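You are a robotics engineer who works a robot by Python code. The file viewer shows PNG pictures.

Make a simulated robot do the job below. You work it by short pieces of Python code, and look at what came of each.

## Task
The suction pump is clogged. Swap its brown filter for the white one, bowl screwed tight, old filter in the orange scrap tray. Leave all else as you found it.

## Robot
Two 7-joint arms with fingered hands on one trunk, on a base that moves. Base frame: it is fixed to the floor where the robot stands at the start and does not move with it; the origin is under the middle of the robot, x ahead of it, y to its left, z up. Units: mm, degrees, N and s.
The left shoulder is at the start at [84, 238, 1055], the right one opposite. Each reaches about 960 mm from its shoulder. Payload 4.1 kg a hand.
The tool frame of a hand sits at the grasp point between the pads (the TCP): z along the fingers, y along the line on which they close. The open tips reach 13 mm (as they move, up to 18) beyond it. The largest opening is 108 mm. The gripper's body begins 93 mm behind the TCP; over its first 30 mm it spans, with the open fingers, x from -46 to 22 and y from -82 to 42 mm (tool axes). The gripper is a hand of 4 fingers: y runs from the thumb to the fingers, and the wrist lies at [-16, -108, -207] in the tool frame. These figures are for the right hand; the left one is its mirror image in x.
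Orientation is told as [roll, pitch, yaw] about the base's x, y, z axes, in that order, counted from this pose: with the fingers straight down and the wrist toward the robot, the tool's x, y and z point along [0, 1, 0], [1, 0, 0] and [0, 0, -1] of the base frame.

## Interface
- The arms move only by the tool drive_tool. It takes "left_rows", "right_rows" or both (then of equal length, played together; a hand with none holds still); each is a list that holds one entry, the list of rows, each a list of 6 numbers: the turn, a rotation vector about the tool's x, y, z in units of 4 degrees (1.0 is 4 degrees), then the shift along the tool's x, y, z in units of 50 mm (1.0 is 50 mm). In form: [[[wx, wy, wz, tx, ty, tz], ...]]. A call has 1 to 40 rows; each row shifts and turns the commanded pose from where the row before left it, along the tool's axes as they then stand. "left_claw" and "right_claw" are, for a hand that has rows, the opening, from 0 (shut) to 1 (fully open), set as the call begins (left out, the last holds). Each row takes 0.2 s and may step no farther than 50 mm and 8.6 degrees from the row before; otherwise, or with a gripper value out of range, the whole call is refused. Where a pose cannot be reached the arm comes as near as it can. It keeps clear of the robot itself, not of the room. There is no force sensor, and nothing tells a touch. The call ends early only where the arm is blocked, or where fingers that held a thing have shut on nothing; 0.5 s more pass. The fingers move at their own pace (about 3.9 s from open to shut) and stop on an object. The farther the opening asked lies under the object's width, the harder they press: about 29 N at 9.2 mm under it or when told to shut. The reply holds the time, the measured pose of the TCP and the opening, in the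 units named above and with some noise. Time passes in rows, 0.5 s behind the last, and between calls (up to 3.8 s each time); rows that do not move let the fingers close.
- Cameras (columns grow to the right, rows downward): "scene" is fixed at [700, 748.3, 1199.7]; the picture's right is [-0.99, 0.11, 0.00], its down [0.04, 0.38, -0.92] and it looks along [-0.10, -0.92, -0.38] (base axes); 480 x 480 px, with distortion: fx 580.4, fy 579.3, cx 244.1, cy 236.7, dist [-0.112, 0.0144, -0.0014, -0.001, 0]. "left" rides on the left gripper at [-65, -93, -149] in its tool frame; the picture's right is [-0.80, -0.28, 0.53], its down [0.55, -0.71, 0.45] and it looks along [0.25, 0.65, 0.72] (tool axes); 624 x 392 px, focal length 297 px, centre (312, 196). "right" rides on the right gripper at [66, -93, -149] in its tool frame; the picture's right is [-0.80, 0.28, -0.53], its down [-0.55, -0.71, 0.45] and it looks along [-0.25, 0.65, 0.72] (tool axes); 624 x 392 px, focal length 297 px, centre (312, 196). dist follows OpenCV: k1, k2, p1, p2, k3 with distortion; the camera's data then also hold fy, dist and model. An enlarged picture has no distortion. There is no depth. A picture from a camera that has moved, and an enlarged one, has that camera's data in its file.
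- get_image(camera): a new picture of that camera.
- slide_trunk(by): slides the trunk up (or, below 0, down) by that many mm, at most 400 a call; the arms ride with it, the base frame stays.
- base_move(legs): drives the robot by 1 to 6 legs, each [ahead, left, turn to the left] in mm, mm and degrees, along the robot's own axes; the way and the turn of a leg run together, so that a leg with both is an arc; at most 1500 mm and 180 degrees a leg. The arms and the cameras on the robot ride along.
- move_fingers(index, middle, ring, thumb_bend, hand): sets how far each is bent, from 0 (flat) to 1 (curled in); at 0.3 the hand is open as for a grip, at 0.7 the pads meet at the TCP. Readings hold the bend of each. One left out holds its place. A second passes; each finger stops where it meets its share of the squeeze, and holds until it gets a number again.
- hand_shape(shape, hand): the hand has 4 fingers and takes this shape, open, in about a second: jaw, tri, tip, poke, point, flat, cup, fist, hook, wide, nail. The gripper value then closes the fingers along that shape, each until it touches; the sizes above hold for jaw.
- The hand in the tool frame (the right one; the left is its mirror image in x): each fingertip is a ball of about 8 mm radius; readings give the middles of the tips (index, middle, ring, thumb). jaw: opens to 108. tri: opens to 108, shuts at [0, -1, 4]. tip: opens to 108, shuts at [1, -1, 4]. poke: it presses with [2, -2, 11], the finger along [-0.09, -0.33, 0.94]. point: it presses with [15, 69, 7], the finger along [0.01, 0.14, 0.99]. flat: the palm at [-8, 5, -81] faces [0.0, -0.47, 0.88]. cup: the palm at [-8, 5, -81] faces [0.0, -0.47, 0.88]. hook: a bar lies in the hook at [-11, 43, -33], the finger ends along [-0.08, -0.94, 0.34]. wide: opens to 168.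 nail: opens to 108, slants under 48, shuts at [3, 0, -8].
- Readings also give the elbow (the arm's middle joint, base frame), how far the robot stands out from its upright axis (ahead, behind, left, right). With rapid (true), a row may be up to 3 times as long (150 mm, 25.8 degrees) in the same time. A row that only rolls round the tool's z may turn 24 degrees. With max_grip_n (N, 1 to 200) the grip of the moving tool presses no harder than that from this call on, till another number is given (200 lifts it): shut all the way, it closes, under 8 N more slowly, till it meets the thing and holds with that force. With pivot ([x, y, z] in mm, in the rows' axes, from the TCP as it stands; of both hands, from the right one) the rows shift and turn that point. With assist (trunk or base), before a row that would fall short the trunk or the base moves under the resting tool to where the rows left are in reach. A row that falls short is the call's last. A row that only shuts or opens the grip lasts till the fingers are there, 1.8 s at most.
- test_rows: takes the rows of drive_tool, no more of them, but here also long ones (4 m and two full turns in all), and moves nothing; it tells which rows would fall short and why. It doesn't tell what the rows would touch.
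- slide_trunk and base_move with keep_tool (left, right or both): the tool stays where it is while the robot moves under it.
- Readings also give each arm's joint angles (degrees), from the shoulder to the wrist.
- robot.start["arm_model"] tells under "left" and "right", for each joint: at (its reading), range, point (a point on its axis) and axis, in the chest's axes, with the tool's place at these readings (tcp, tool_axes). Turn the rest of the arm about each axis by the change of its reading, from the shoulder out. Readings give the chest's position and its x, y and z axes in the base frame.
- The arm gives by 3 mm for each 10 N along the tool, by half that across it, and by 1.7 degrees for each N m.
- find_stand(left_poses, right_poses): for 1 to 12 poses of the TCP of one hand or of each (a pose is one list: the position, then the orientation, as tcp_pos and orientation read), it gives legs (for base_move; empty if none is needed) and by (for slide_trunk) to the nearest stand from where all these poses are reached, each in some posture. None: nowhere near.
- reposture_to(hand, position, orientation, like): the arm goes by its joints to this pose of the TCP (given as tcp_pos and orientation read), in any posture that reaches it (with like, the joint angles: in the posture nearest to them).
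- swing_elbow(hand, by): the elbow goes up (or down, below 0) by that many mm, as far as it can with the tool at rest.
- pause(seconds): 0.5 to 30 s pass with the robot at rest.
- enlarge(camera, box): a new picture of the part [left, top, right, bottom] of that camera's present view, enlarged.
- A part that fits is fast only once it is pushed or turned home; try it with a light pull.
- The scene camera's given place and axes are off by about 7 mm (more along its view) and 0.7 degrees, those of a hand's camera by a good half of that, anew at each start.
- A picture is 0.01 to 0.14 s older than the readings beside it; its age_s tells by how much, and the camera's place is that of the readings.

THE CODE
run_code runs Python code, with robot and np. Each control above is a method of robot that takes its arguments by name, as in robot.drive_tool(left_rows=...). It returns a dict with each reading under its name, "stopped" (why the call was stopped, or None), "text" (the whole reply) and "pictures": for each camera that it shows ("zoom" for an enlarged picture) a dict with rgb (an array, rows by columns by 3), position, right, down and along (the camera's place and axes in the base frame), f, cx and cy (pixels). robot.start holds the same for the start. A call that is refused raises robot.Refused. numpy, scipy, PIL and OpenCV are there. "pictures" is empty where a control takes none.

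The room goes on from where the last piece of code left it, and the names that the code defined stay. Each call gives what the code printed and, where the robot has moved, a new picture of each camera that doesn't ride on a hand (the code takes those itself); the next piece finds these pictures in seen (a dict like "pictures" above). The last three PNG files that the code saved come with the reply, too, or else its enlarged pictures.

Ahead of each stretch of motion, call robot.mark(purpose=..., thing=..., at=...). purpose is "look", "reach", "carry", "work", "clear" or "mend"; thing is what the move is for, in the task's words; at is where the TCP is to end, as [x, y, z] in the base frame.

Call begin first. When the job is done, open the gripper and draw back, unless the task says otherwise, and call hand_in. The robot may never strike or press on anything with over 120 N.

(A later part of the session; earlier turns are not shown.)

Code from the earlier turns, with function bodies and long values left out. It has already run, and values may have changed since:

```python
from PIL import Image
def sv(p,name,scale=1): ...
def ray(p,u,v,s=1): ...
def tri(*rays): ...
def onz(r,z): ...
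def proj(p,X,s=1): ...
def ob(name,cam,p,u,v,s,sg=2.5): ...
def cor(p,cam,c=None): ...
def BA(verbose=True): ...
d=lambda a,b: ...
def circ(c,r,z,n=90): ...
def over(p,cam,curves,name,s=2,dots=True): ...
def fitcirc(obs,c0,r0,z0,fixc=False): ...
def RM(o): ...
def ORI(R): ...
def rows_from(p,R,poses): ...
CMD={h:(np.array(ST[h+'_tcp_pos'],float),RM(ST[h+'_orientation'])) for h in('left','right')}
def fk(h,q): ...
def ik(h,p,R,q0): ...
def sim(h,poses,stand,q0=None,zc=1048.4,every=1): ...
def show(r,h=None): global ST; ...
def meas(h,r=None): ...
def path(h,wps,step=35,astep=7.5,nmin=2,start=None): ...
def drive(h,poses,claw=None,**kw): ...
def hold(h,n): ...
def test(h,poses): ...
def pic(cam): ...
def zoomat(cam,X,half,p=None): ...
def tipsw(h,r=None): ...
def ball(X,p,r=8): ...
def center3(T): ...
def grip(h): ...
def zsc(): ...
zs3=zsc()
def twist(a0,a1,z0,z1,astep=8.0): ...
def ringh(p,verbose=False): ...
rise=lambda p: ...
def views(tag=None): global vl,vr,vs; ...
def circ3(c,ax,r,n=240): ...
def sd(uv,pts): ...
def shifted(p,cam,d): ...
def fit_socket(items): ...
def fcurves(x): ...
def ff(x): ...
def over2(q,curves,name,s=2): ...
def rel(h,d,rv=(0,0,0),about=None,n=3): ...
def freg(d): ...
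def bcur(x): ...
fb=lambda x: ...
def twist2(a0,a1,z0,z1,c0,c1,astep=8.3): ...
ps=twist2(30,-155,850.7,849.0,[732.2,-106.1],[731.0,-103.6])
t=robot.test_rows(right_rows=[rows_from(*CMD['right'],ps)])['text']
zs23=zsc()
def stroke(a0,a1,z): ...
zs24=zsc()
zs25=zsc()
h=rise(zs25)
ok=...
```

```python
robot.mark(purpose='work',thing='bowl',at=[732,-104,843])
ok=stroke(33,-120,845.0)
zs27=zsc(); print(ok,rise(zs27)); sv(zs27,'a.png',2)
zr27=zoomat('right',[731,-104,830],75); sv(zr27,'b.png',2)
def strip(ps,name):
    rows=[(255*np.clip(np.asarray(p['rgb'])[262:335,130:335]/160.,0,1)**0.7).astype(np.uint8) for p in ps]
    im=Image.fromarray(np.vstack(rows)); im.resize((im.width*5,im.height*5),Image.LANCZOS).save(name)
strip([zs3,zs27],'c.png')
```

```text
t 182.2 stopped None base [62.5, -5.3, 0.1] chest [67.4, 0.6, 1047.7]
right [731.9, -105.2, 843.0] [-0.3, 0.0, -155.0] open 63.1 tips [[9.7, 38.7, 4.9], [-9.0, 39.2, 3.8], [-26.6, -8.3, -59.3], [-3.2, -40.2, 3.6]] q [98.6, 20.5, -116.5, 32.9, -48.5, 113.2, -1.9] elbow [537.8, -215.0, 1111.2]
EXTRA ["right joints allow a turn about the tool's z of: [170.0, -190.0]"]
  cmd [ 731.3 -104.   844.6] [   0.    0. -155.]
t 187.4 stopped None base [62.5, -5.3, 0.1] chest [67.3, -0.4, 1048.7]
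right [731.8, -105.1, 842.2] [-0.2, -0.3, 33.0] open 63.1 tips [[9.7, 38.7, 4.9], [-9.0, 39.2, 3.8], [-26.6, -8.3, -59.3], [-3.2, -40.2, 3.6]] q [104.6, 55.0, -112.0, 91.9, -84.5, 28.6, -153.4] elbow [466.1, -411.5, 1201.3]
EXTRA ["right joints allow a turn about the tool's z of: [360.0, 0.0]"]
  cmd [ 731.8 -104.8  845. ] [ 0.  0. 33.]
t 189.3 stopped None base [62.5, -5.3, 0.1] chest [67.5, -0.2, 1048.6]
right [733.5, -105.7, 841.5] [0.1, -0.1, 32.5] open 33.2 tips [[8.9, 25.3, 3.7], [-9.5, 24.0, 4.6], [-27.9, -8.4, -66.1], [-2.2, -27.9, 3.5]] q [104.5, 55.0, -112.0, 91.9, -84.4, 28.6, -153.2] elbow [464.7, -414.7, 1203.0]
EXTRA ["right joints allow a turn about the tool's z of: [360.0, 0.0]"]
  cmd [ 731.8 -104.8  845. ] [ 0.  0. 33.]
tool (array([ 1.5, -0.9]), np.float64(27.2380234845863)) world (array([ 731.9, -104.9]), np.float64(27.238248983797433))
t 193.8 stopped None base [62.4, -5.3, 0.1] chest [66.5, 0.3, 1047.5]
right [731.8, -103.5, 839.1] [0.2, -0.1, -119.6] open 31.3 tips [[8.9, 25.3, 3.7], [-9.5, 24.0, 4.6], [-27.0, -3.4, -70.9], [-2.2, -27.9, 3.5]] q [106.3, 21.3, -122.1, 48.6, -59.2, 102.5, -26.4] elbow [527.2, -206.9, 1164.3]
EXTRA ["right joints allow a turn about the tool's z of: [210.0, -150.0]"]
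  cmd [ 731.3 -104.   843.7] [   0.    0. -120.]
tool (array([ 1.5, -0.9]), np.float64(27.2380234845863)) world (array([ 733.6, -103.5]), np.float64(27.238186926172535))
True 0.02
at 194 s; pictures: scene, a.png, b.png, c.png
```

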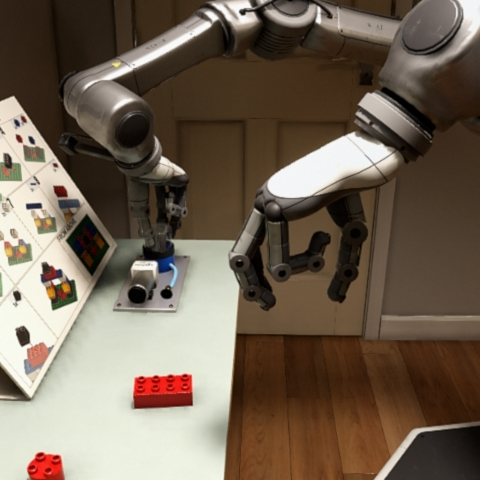

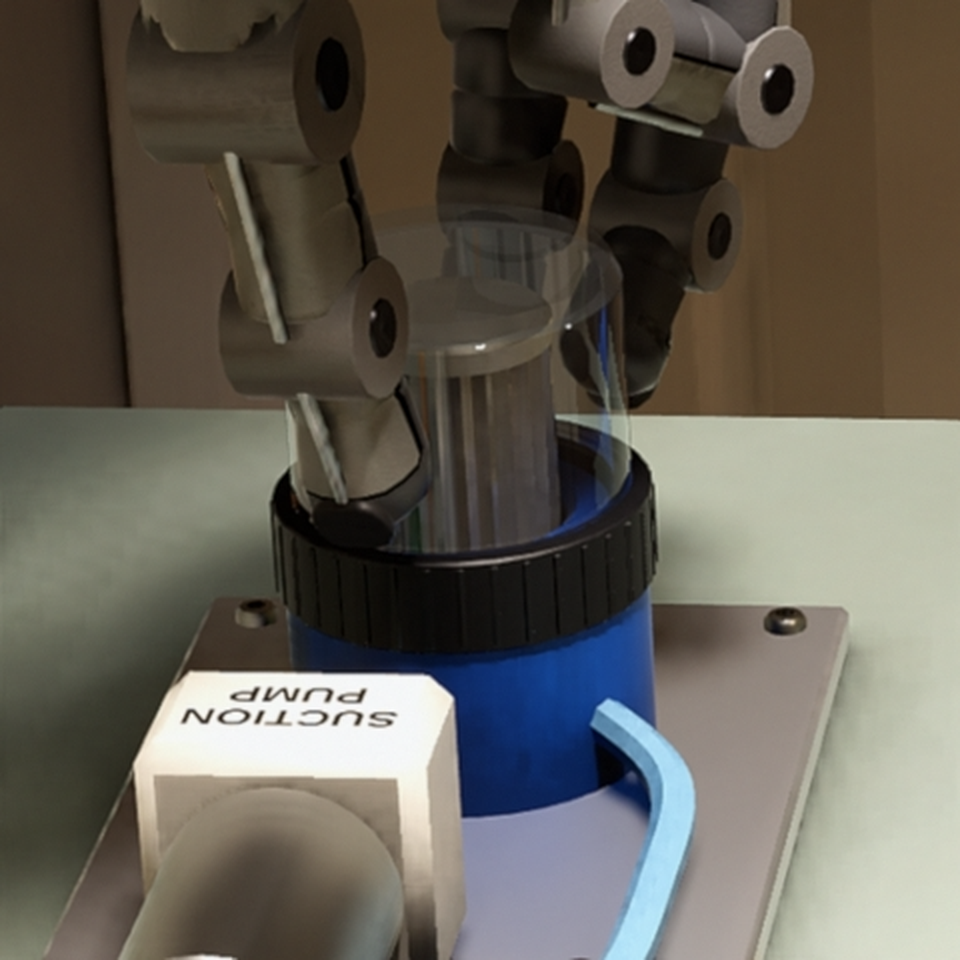

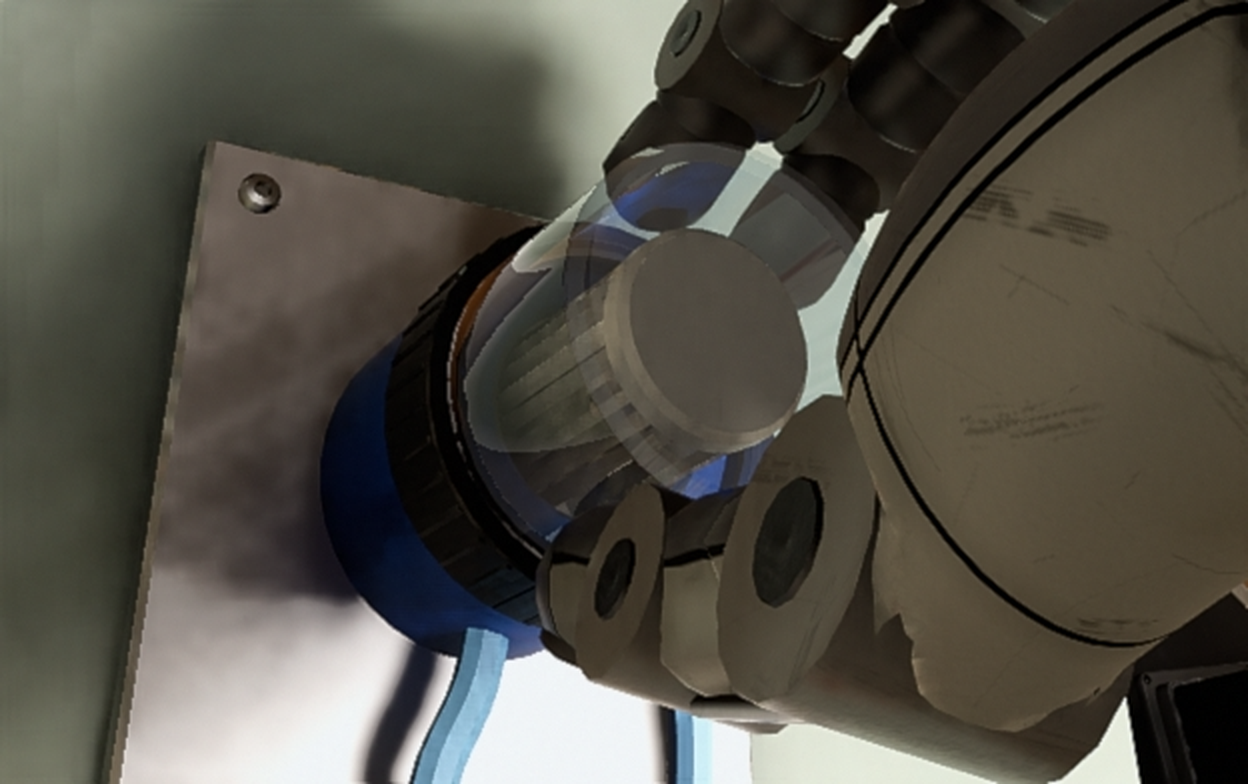

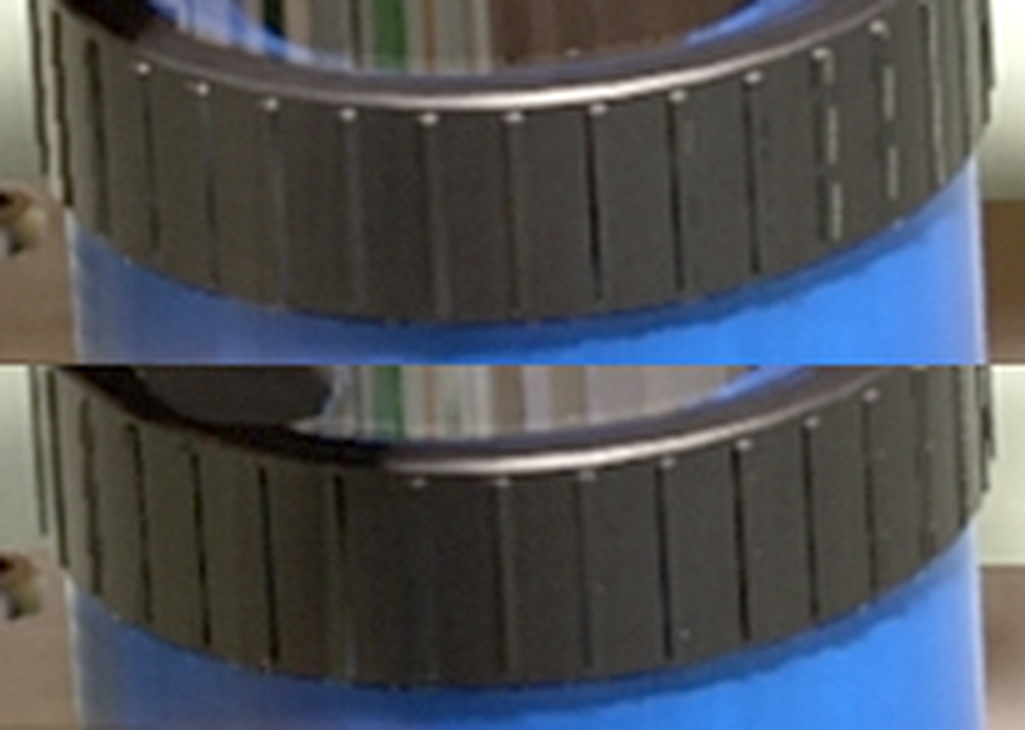

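```python
p,R=CMD['right']
drive('right',twist2(-120,-128,p[2],p[2],p[:2],p[:2],3)); grip('right')
zs28=zsc(); print(rise(zs28)); sv(zs28,'a.png',2)
zr28=zoomat('right',[731,-104,830],75); sv(zr28,'b.png',2)
strip([zs3,zs27,zs28],'c.png')
```

```text
t 195.1 stopped None base [62.5, -5.3, 0.1] chest [66.8, 0.0, 1047.5]
right [731.7, -103.2, 839.0] [-0.2, -0.3, -127.0] open 31.3 tips [[11.1, 24.8, 3.6], [-7.9, 25.2, 3.3], [-27.0, -3.4, -70.9], [-2.2, -27.9, 3.5]] q [104.7, 20.6, -121.9, 44.4, -56.2, 105.5, -22.3] elbow [530.4, -204.4, 1150.2]
EXTRA ["right joints allow a turn about the tool's z of: [200.0, -170.0]"]
  cmd [ 731.3 -104.   843.7] [   0.    0. -128.]
tool (array([ 1.1, -0.7]), np.float64(27.40028768924807)) world (array([ 732.9, -103.3]), np.float64(27.399869281985616))
-0.01
at 195 s; pictures: scene, a.png, b.png, c.png
```

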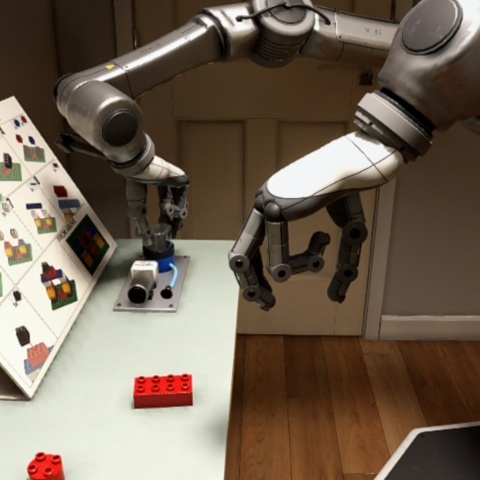

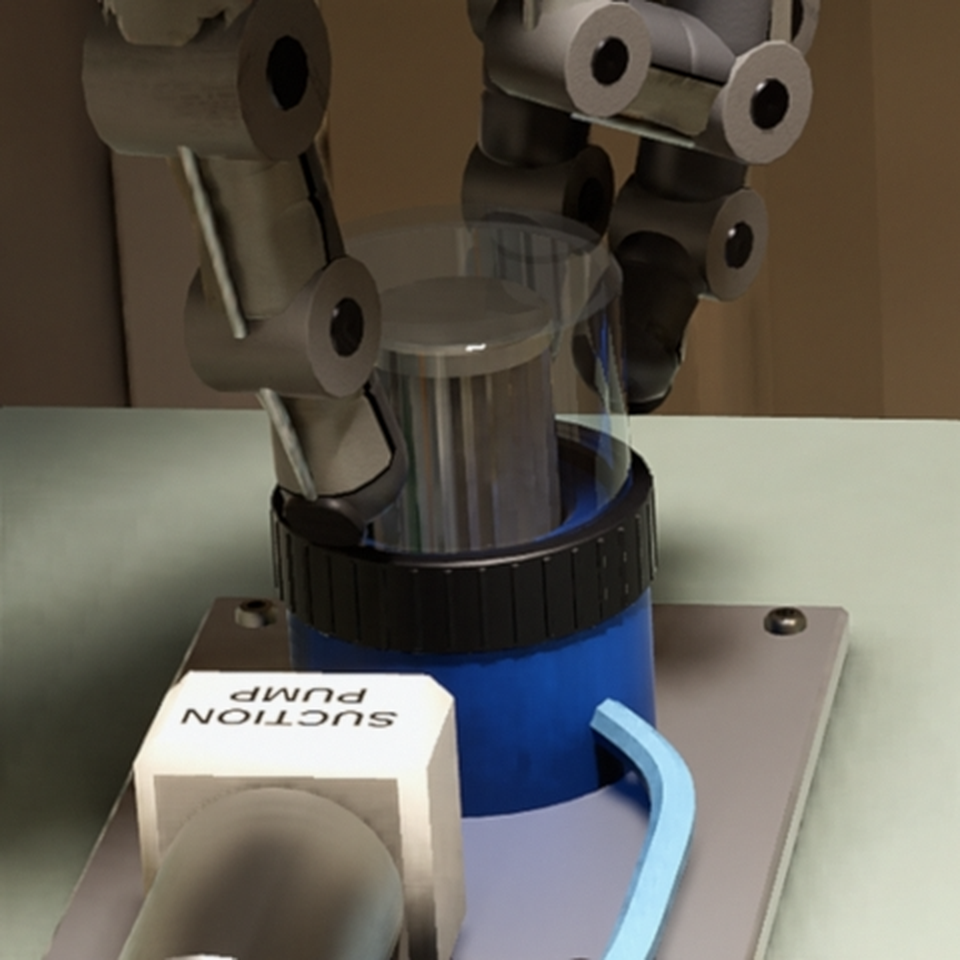

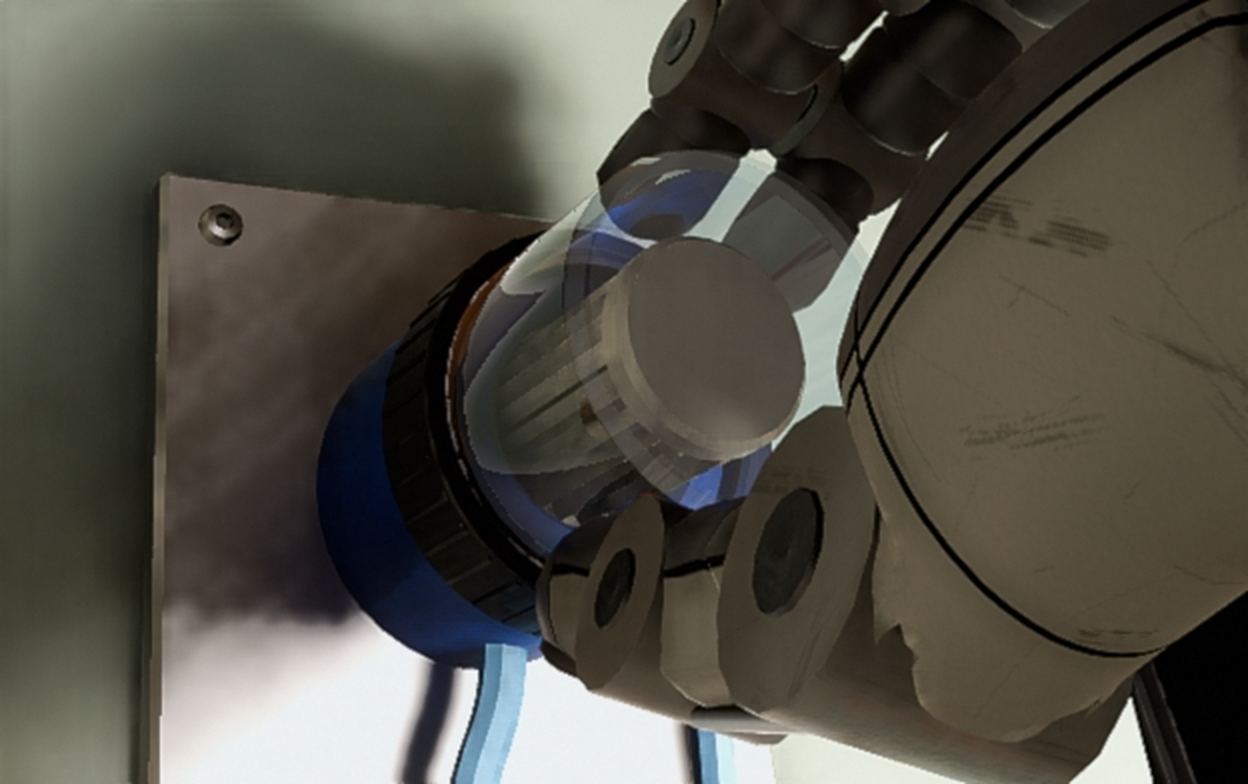

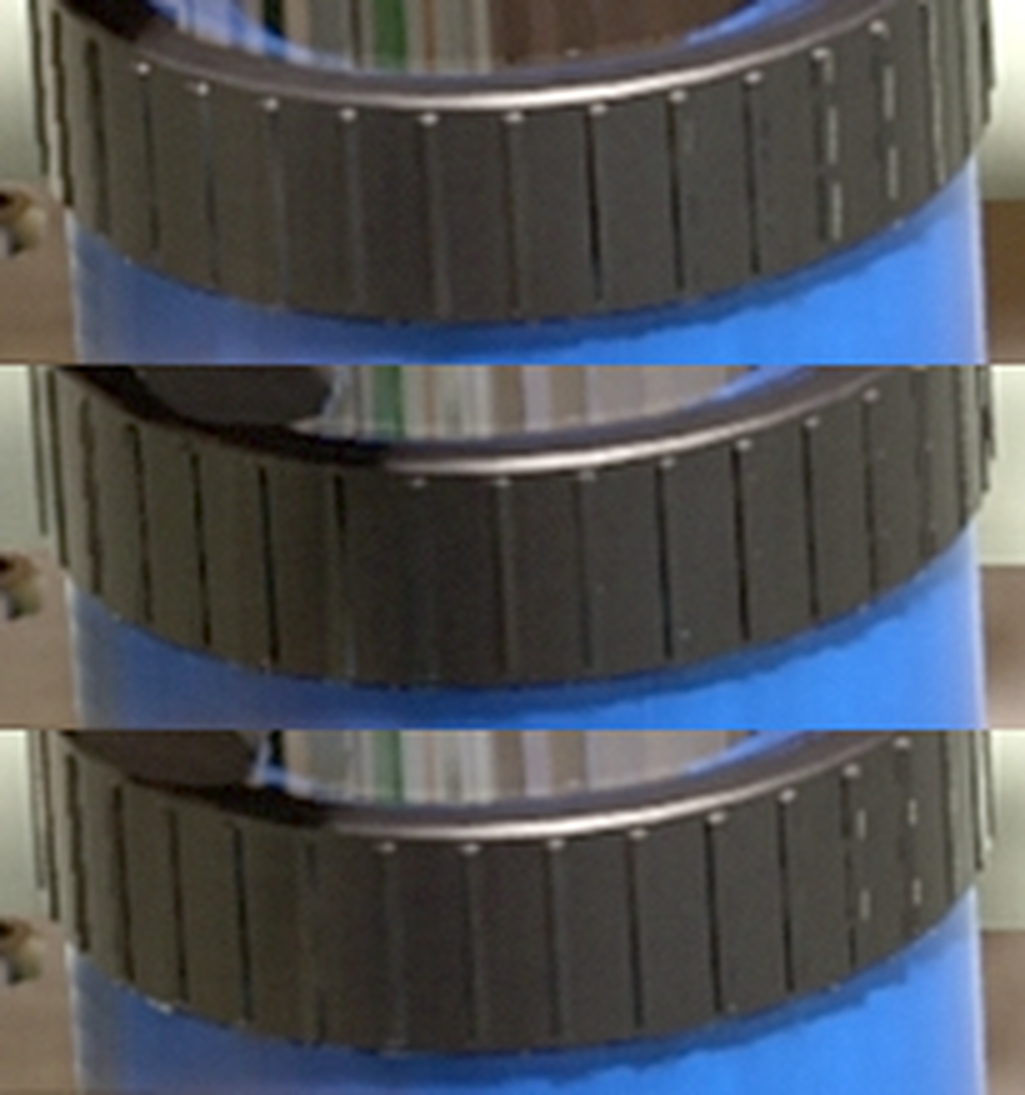

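```python
p,R=CMD['right']
drive('right',twist2(-128,-135,p[2],p[2],p[:2],p[:2],3)); grip('right')
zs29=zsc(); print(rise(zs29)); sv(zs29,'a.png',2)
strip([zs27,zs28,zs29],'c.png')
```

```text
t 196.4 stopped None base [62.5, -5.3, 0.1] chest [67.5, 0.0, 1046.8]
right [732.5, -105.3, 841.4] [0.0, -0.1, -133.9] open 30.2 tips [[10.3, 22.9, 4.5], [-8.6, 26.1, 3.5], [-27.0, -3.4, -70.9], [-2.2, -27.9, 3.5]] q [103.4, 20.4, -121.5, 41.3, -53.8, 107.5, -17.9] elbow [534.7, -208.7, 1139.8]
EXTRA ["right joints allow a turn about the tool's z of: [190.0, -160.0]"]
  cmd [ 731.3 -104.   843.7] [   0.    0. -135.]
tool (array([-3.4, -0.7]), np.float64(27.26267172723985)) world (array([ 730.5, -102.5]), np.float64(27.262796405647922))
-0.01
at 196 s; pictures: scene, a.png, c.png
```

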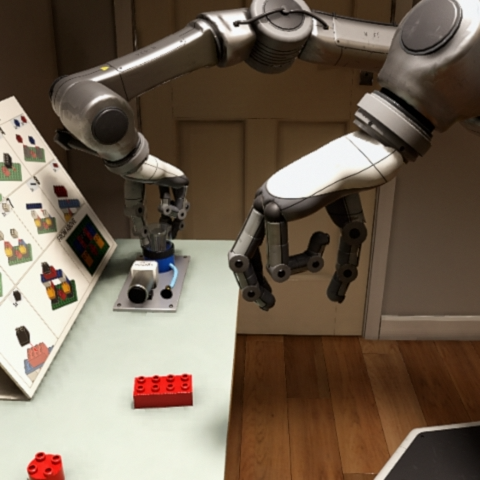

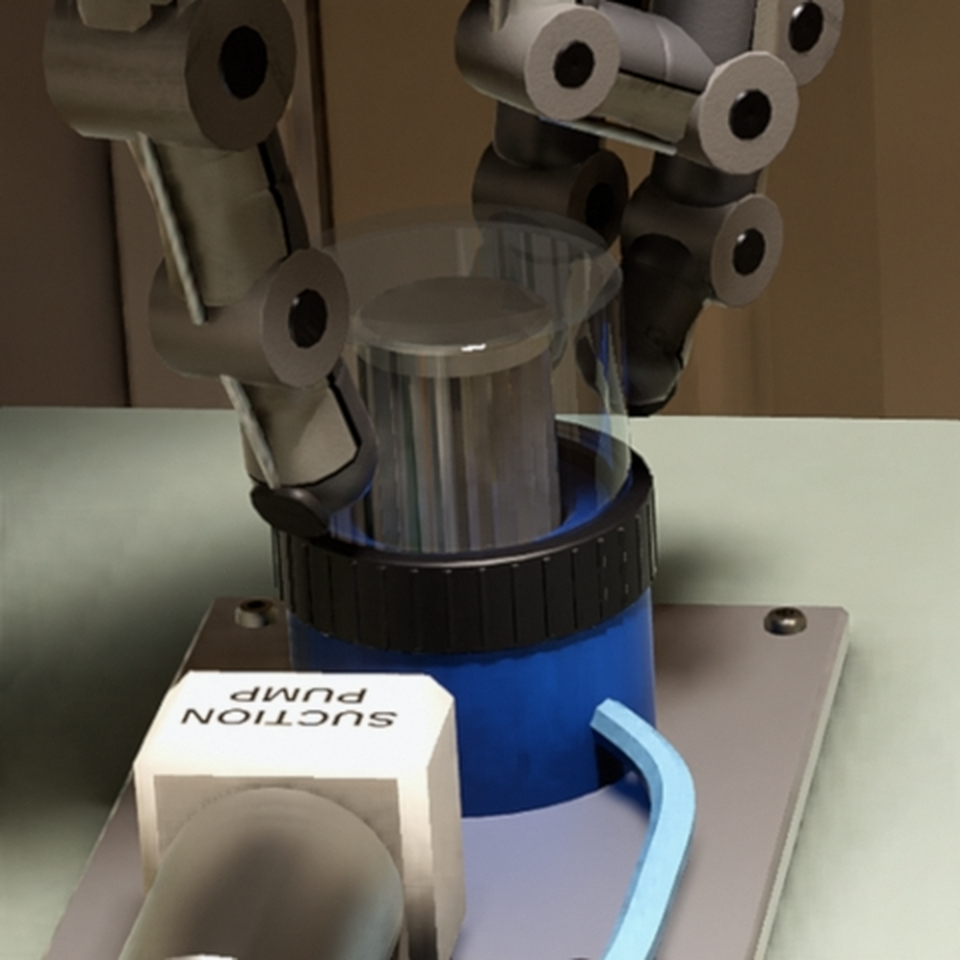

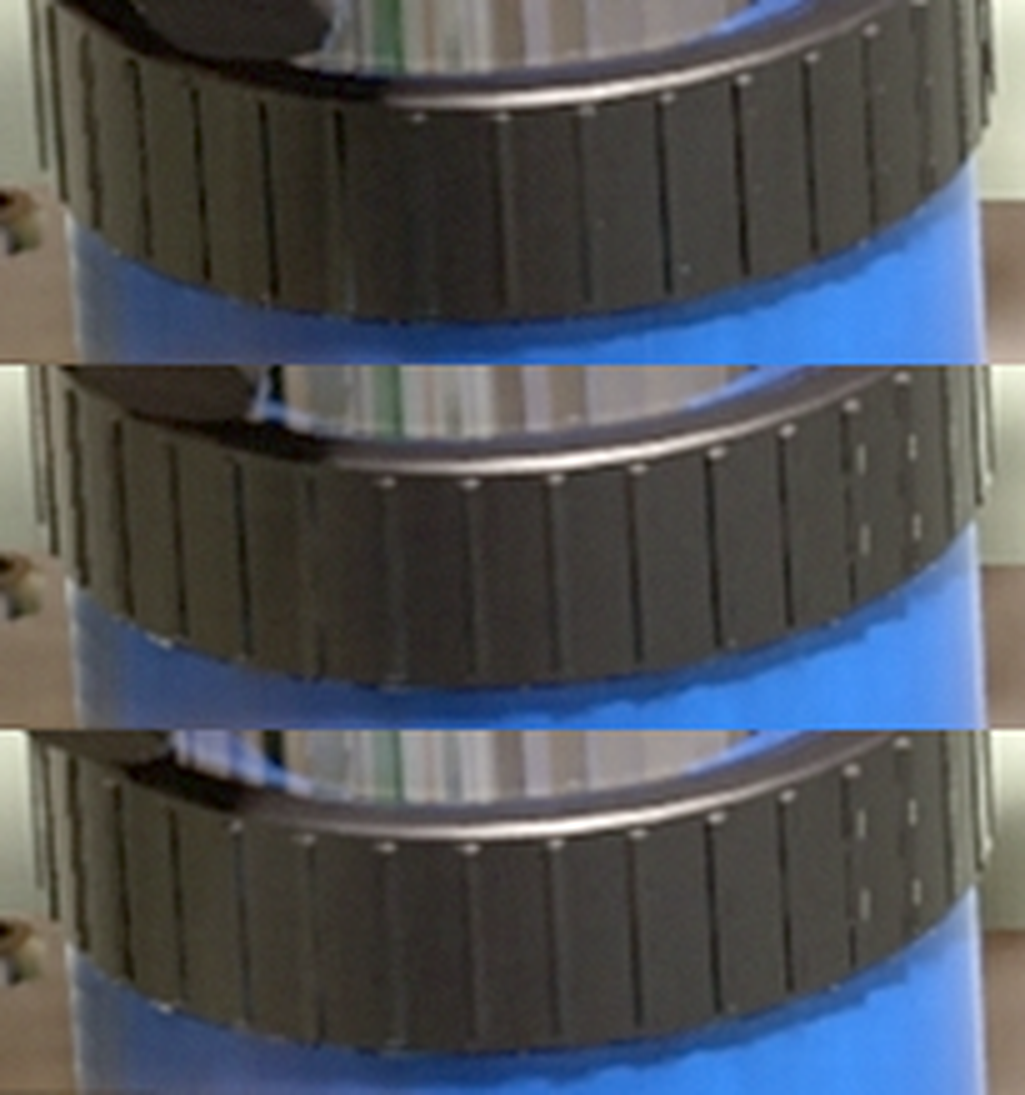

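```python
robot.mark(purpose='clear',thing='bowl',at=[620,-150,970])
drive('right',hold('right',1),claw=0.6)
ps=path('right',[([731.5,-104,868],[0,0,-133]),([724,-107,900],[0,0,-118]),([620,-150,970],[0,0,-40])],step=28)
t=robot.test_rows(right_rows=[rows_from(*CMD['right'],ps)])['text']; print(t)
if t.startswith('every'):
    drive('right',ps,claw=1.0,left_rows=[[[0]*6]*len(ps)],left_claw=1.0)
zs30=zsc(); print(rise(zs30)); sv(zs30,'a.png',2)
L9=pic('left'); sv(L9,'b.png',2)
strip([zs3,zs29,zs30],'c.png')
```

```text
t 198.1 stopped None base [62.5, -5.3, 0.1] chest [67.1, 0.3, 1046.8]
right [732.3, -104.8, 841.8] [0.0, -0.1, -134.9] open 64.7 tips [[9.8, 40.4, 5.4], [-9.1, 40.8, 5.2], [-27.2, -8.1, -60.1], [-3.9, -41.3, 3.4]] q [103.1, 20.2, -121.5, 40.7, -53.3, 107.9, -17.2] elbow [532.0, -205.7, 1139.7]
EXTRA ["right joints allow a turn about the tool's z of: [190.0, -160.0]"]
  cmd [ 731.3 -104.   843.7] [   0.    0. -135.]
every row is in reach
right fingertips at the last pose, as now bent (base frame): [[658.0, -169.0, 962.0], [647.0, -184.0, 962.0], [598.0, -166.0, 1027.0], [587.0, -127.0, 964.0]]
t 202.5 stopped None base [62.5, -5.3, 0.1] chest [66.8, 0.5, 1047.7]
right [620.6, -148.9, 965.3] [0.1, -0.1, -40.2] open 104.2 tips [[9.2, 62.2, 3.3], [-8.5, 62.3, 4.4], [-27.2, -8.1, -60.1], [-6.3, -60.9, 2.6]] q [129.7, 53.1, -115.1, 110.0, -89.3, 77.1, -65.3] elbow [409.4, -365.6, 1332.4]
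EXTRA ["left joints allow a turn about the tool's z of: [240.0, -100.0]", "right joints allow a turn about the tool's z of: [270.0, -80.0]"]
  cmd [ 620. -150.  970.] [  0.   0. -40.]
-0.01
at 203 s; pictures: scene, a.png, b.png, c.png
```

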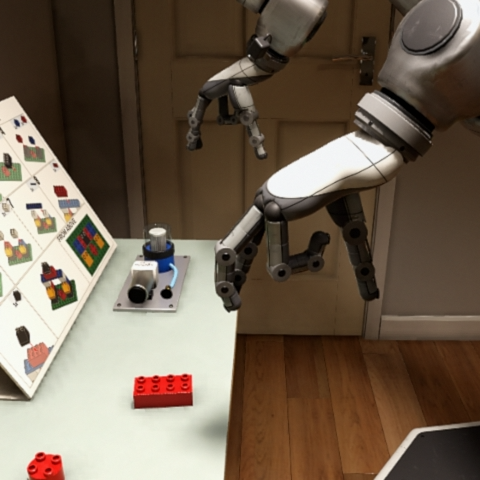

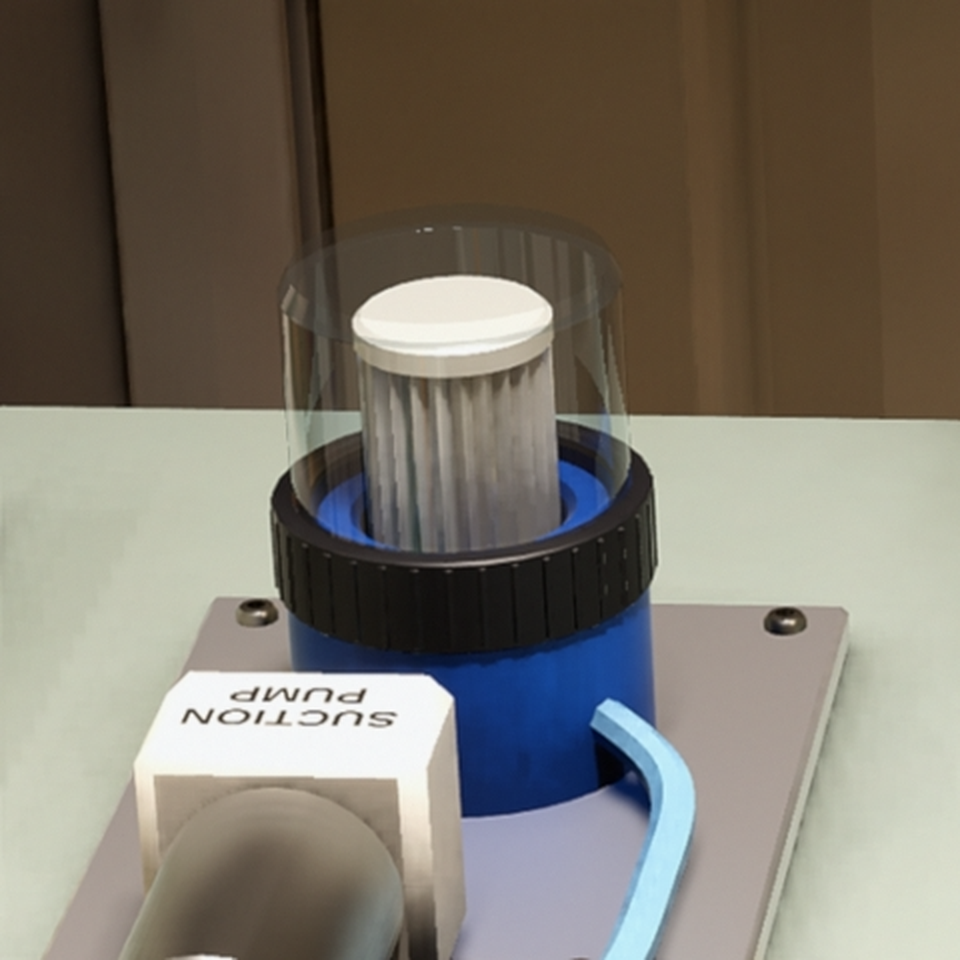

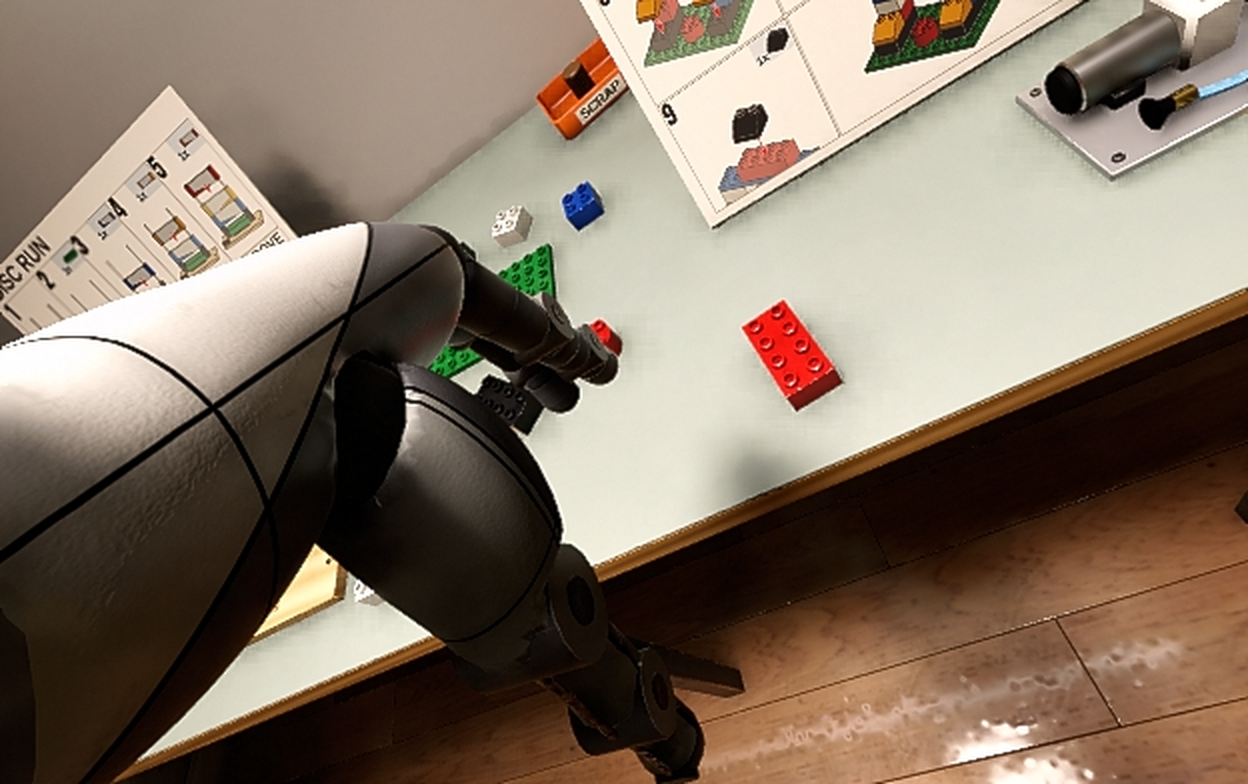

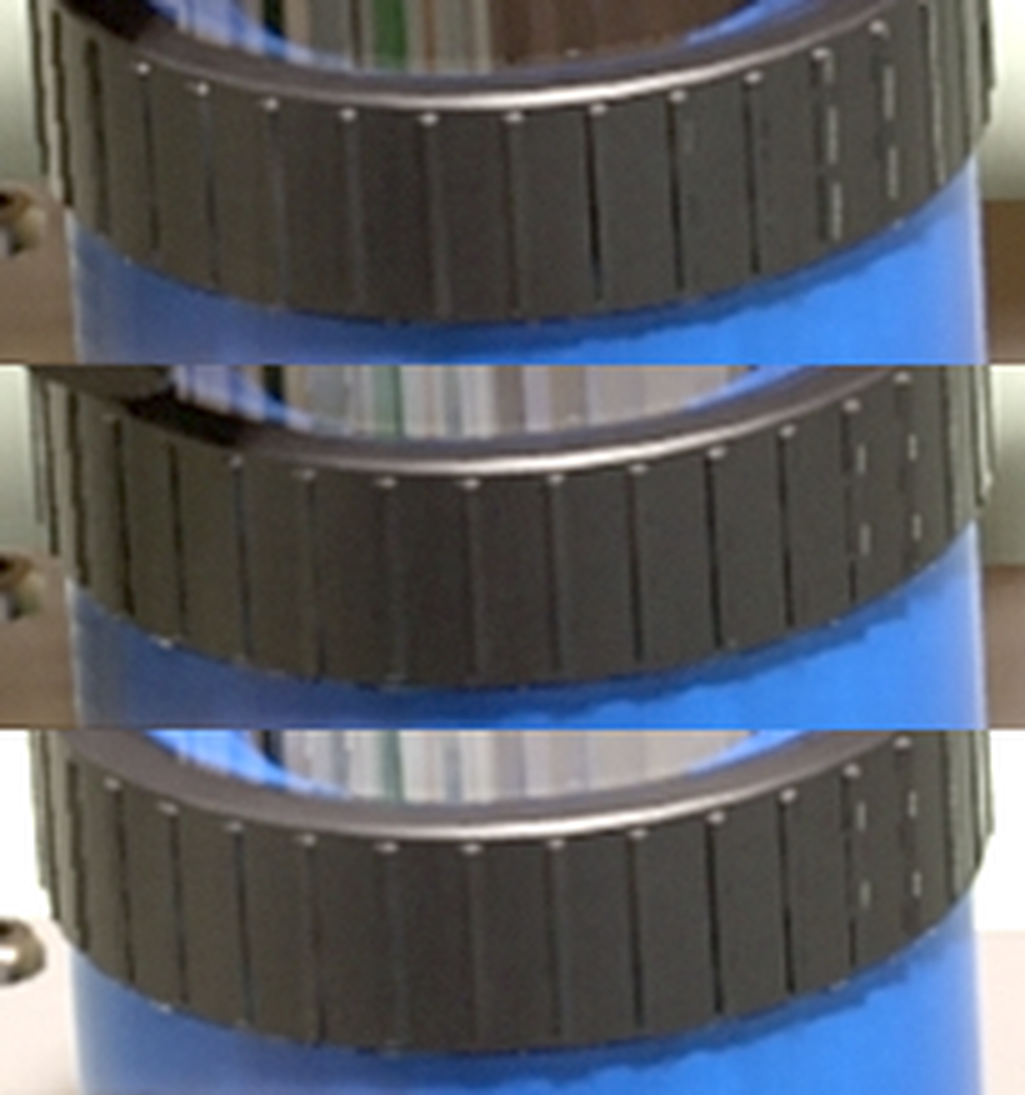

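Request:
hand_in()

```text
Handed in.
```

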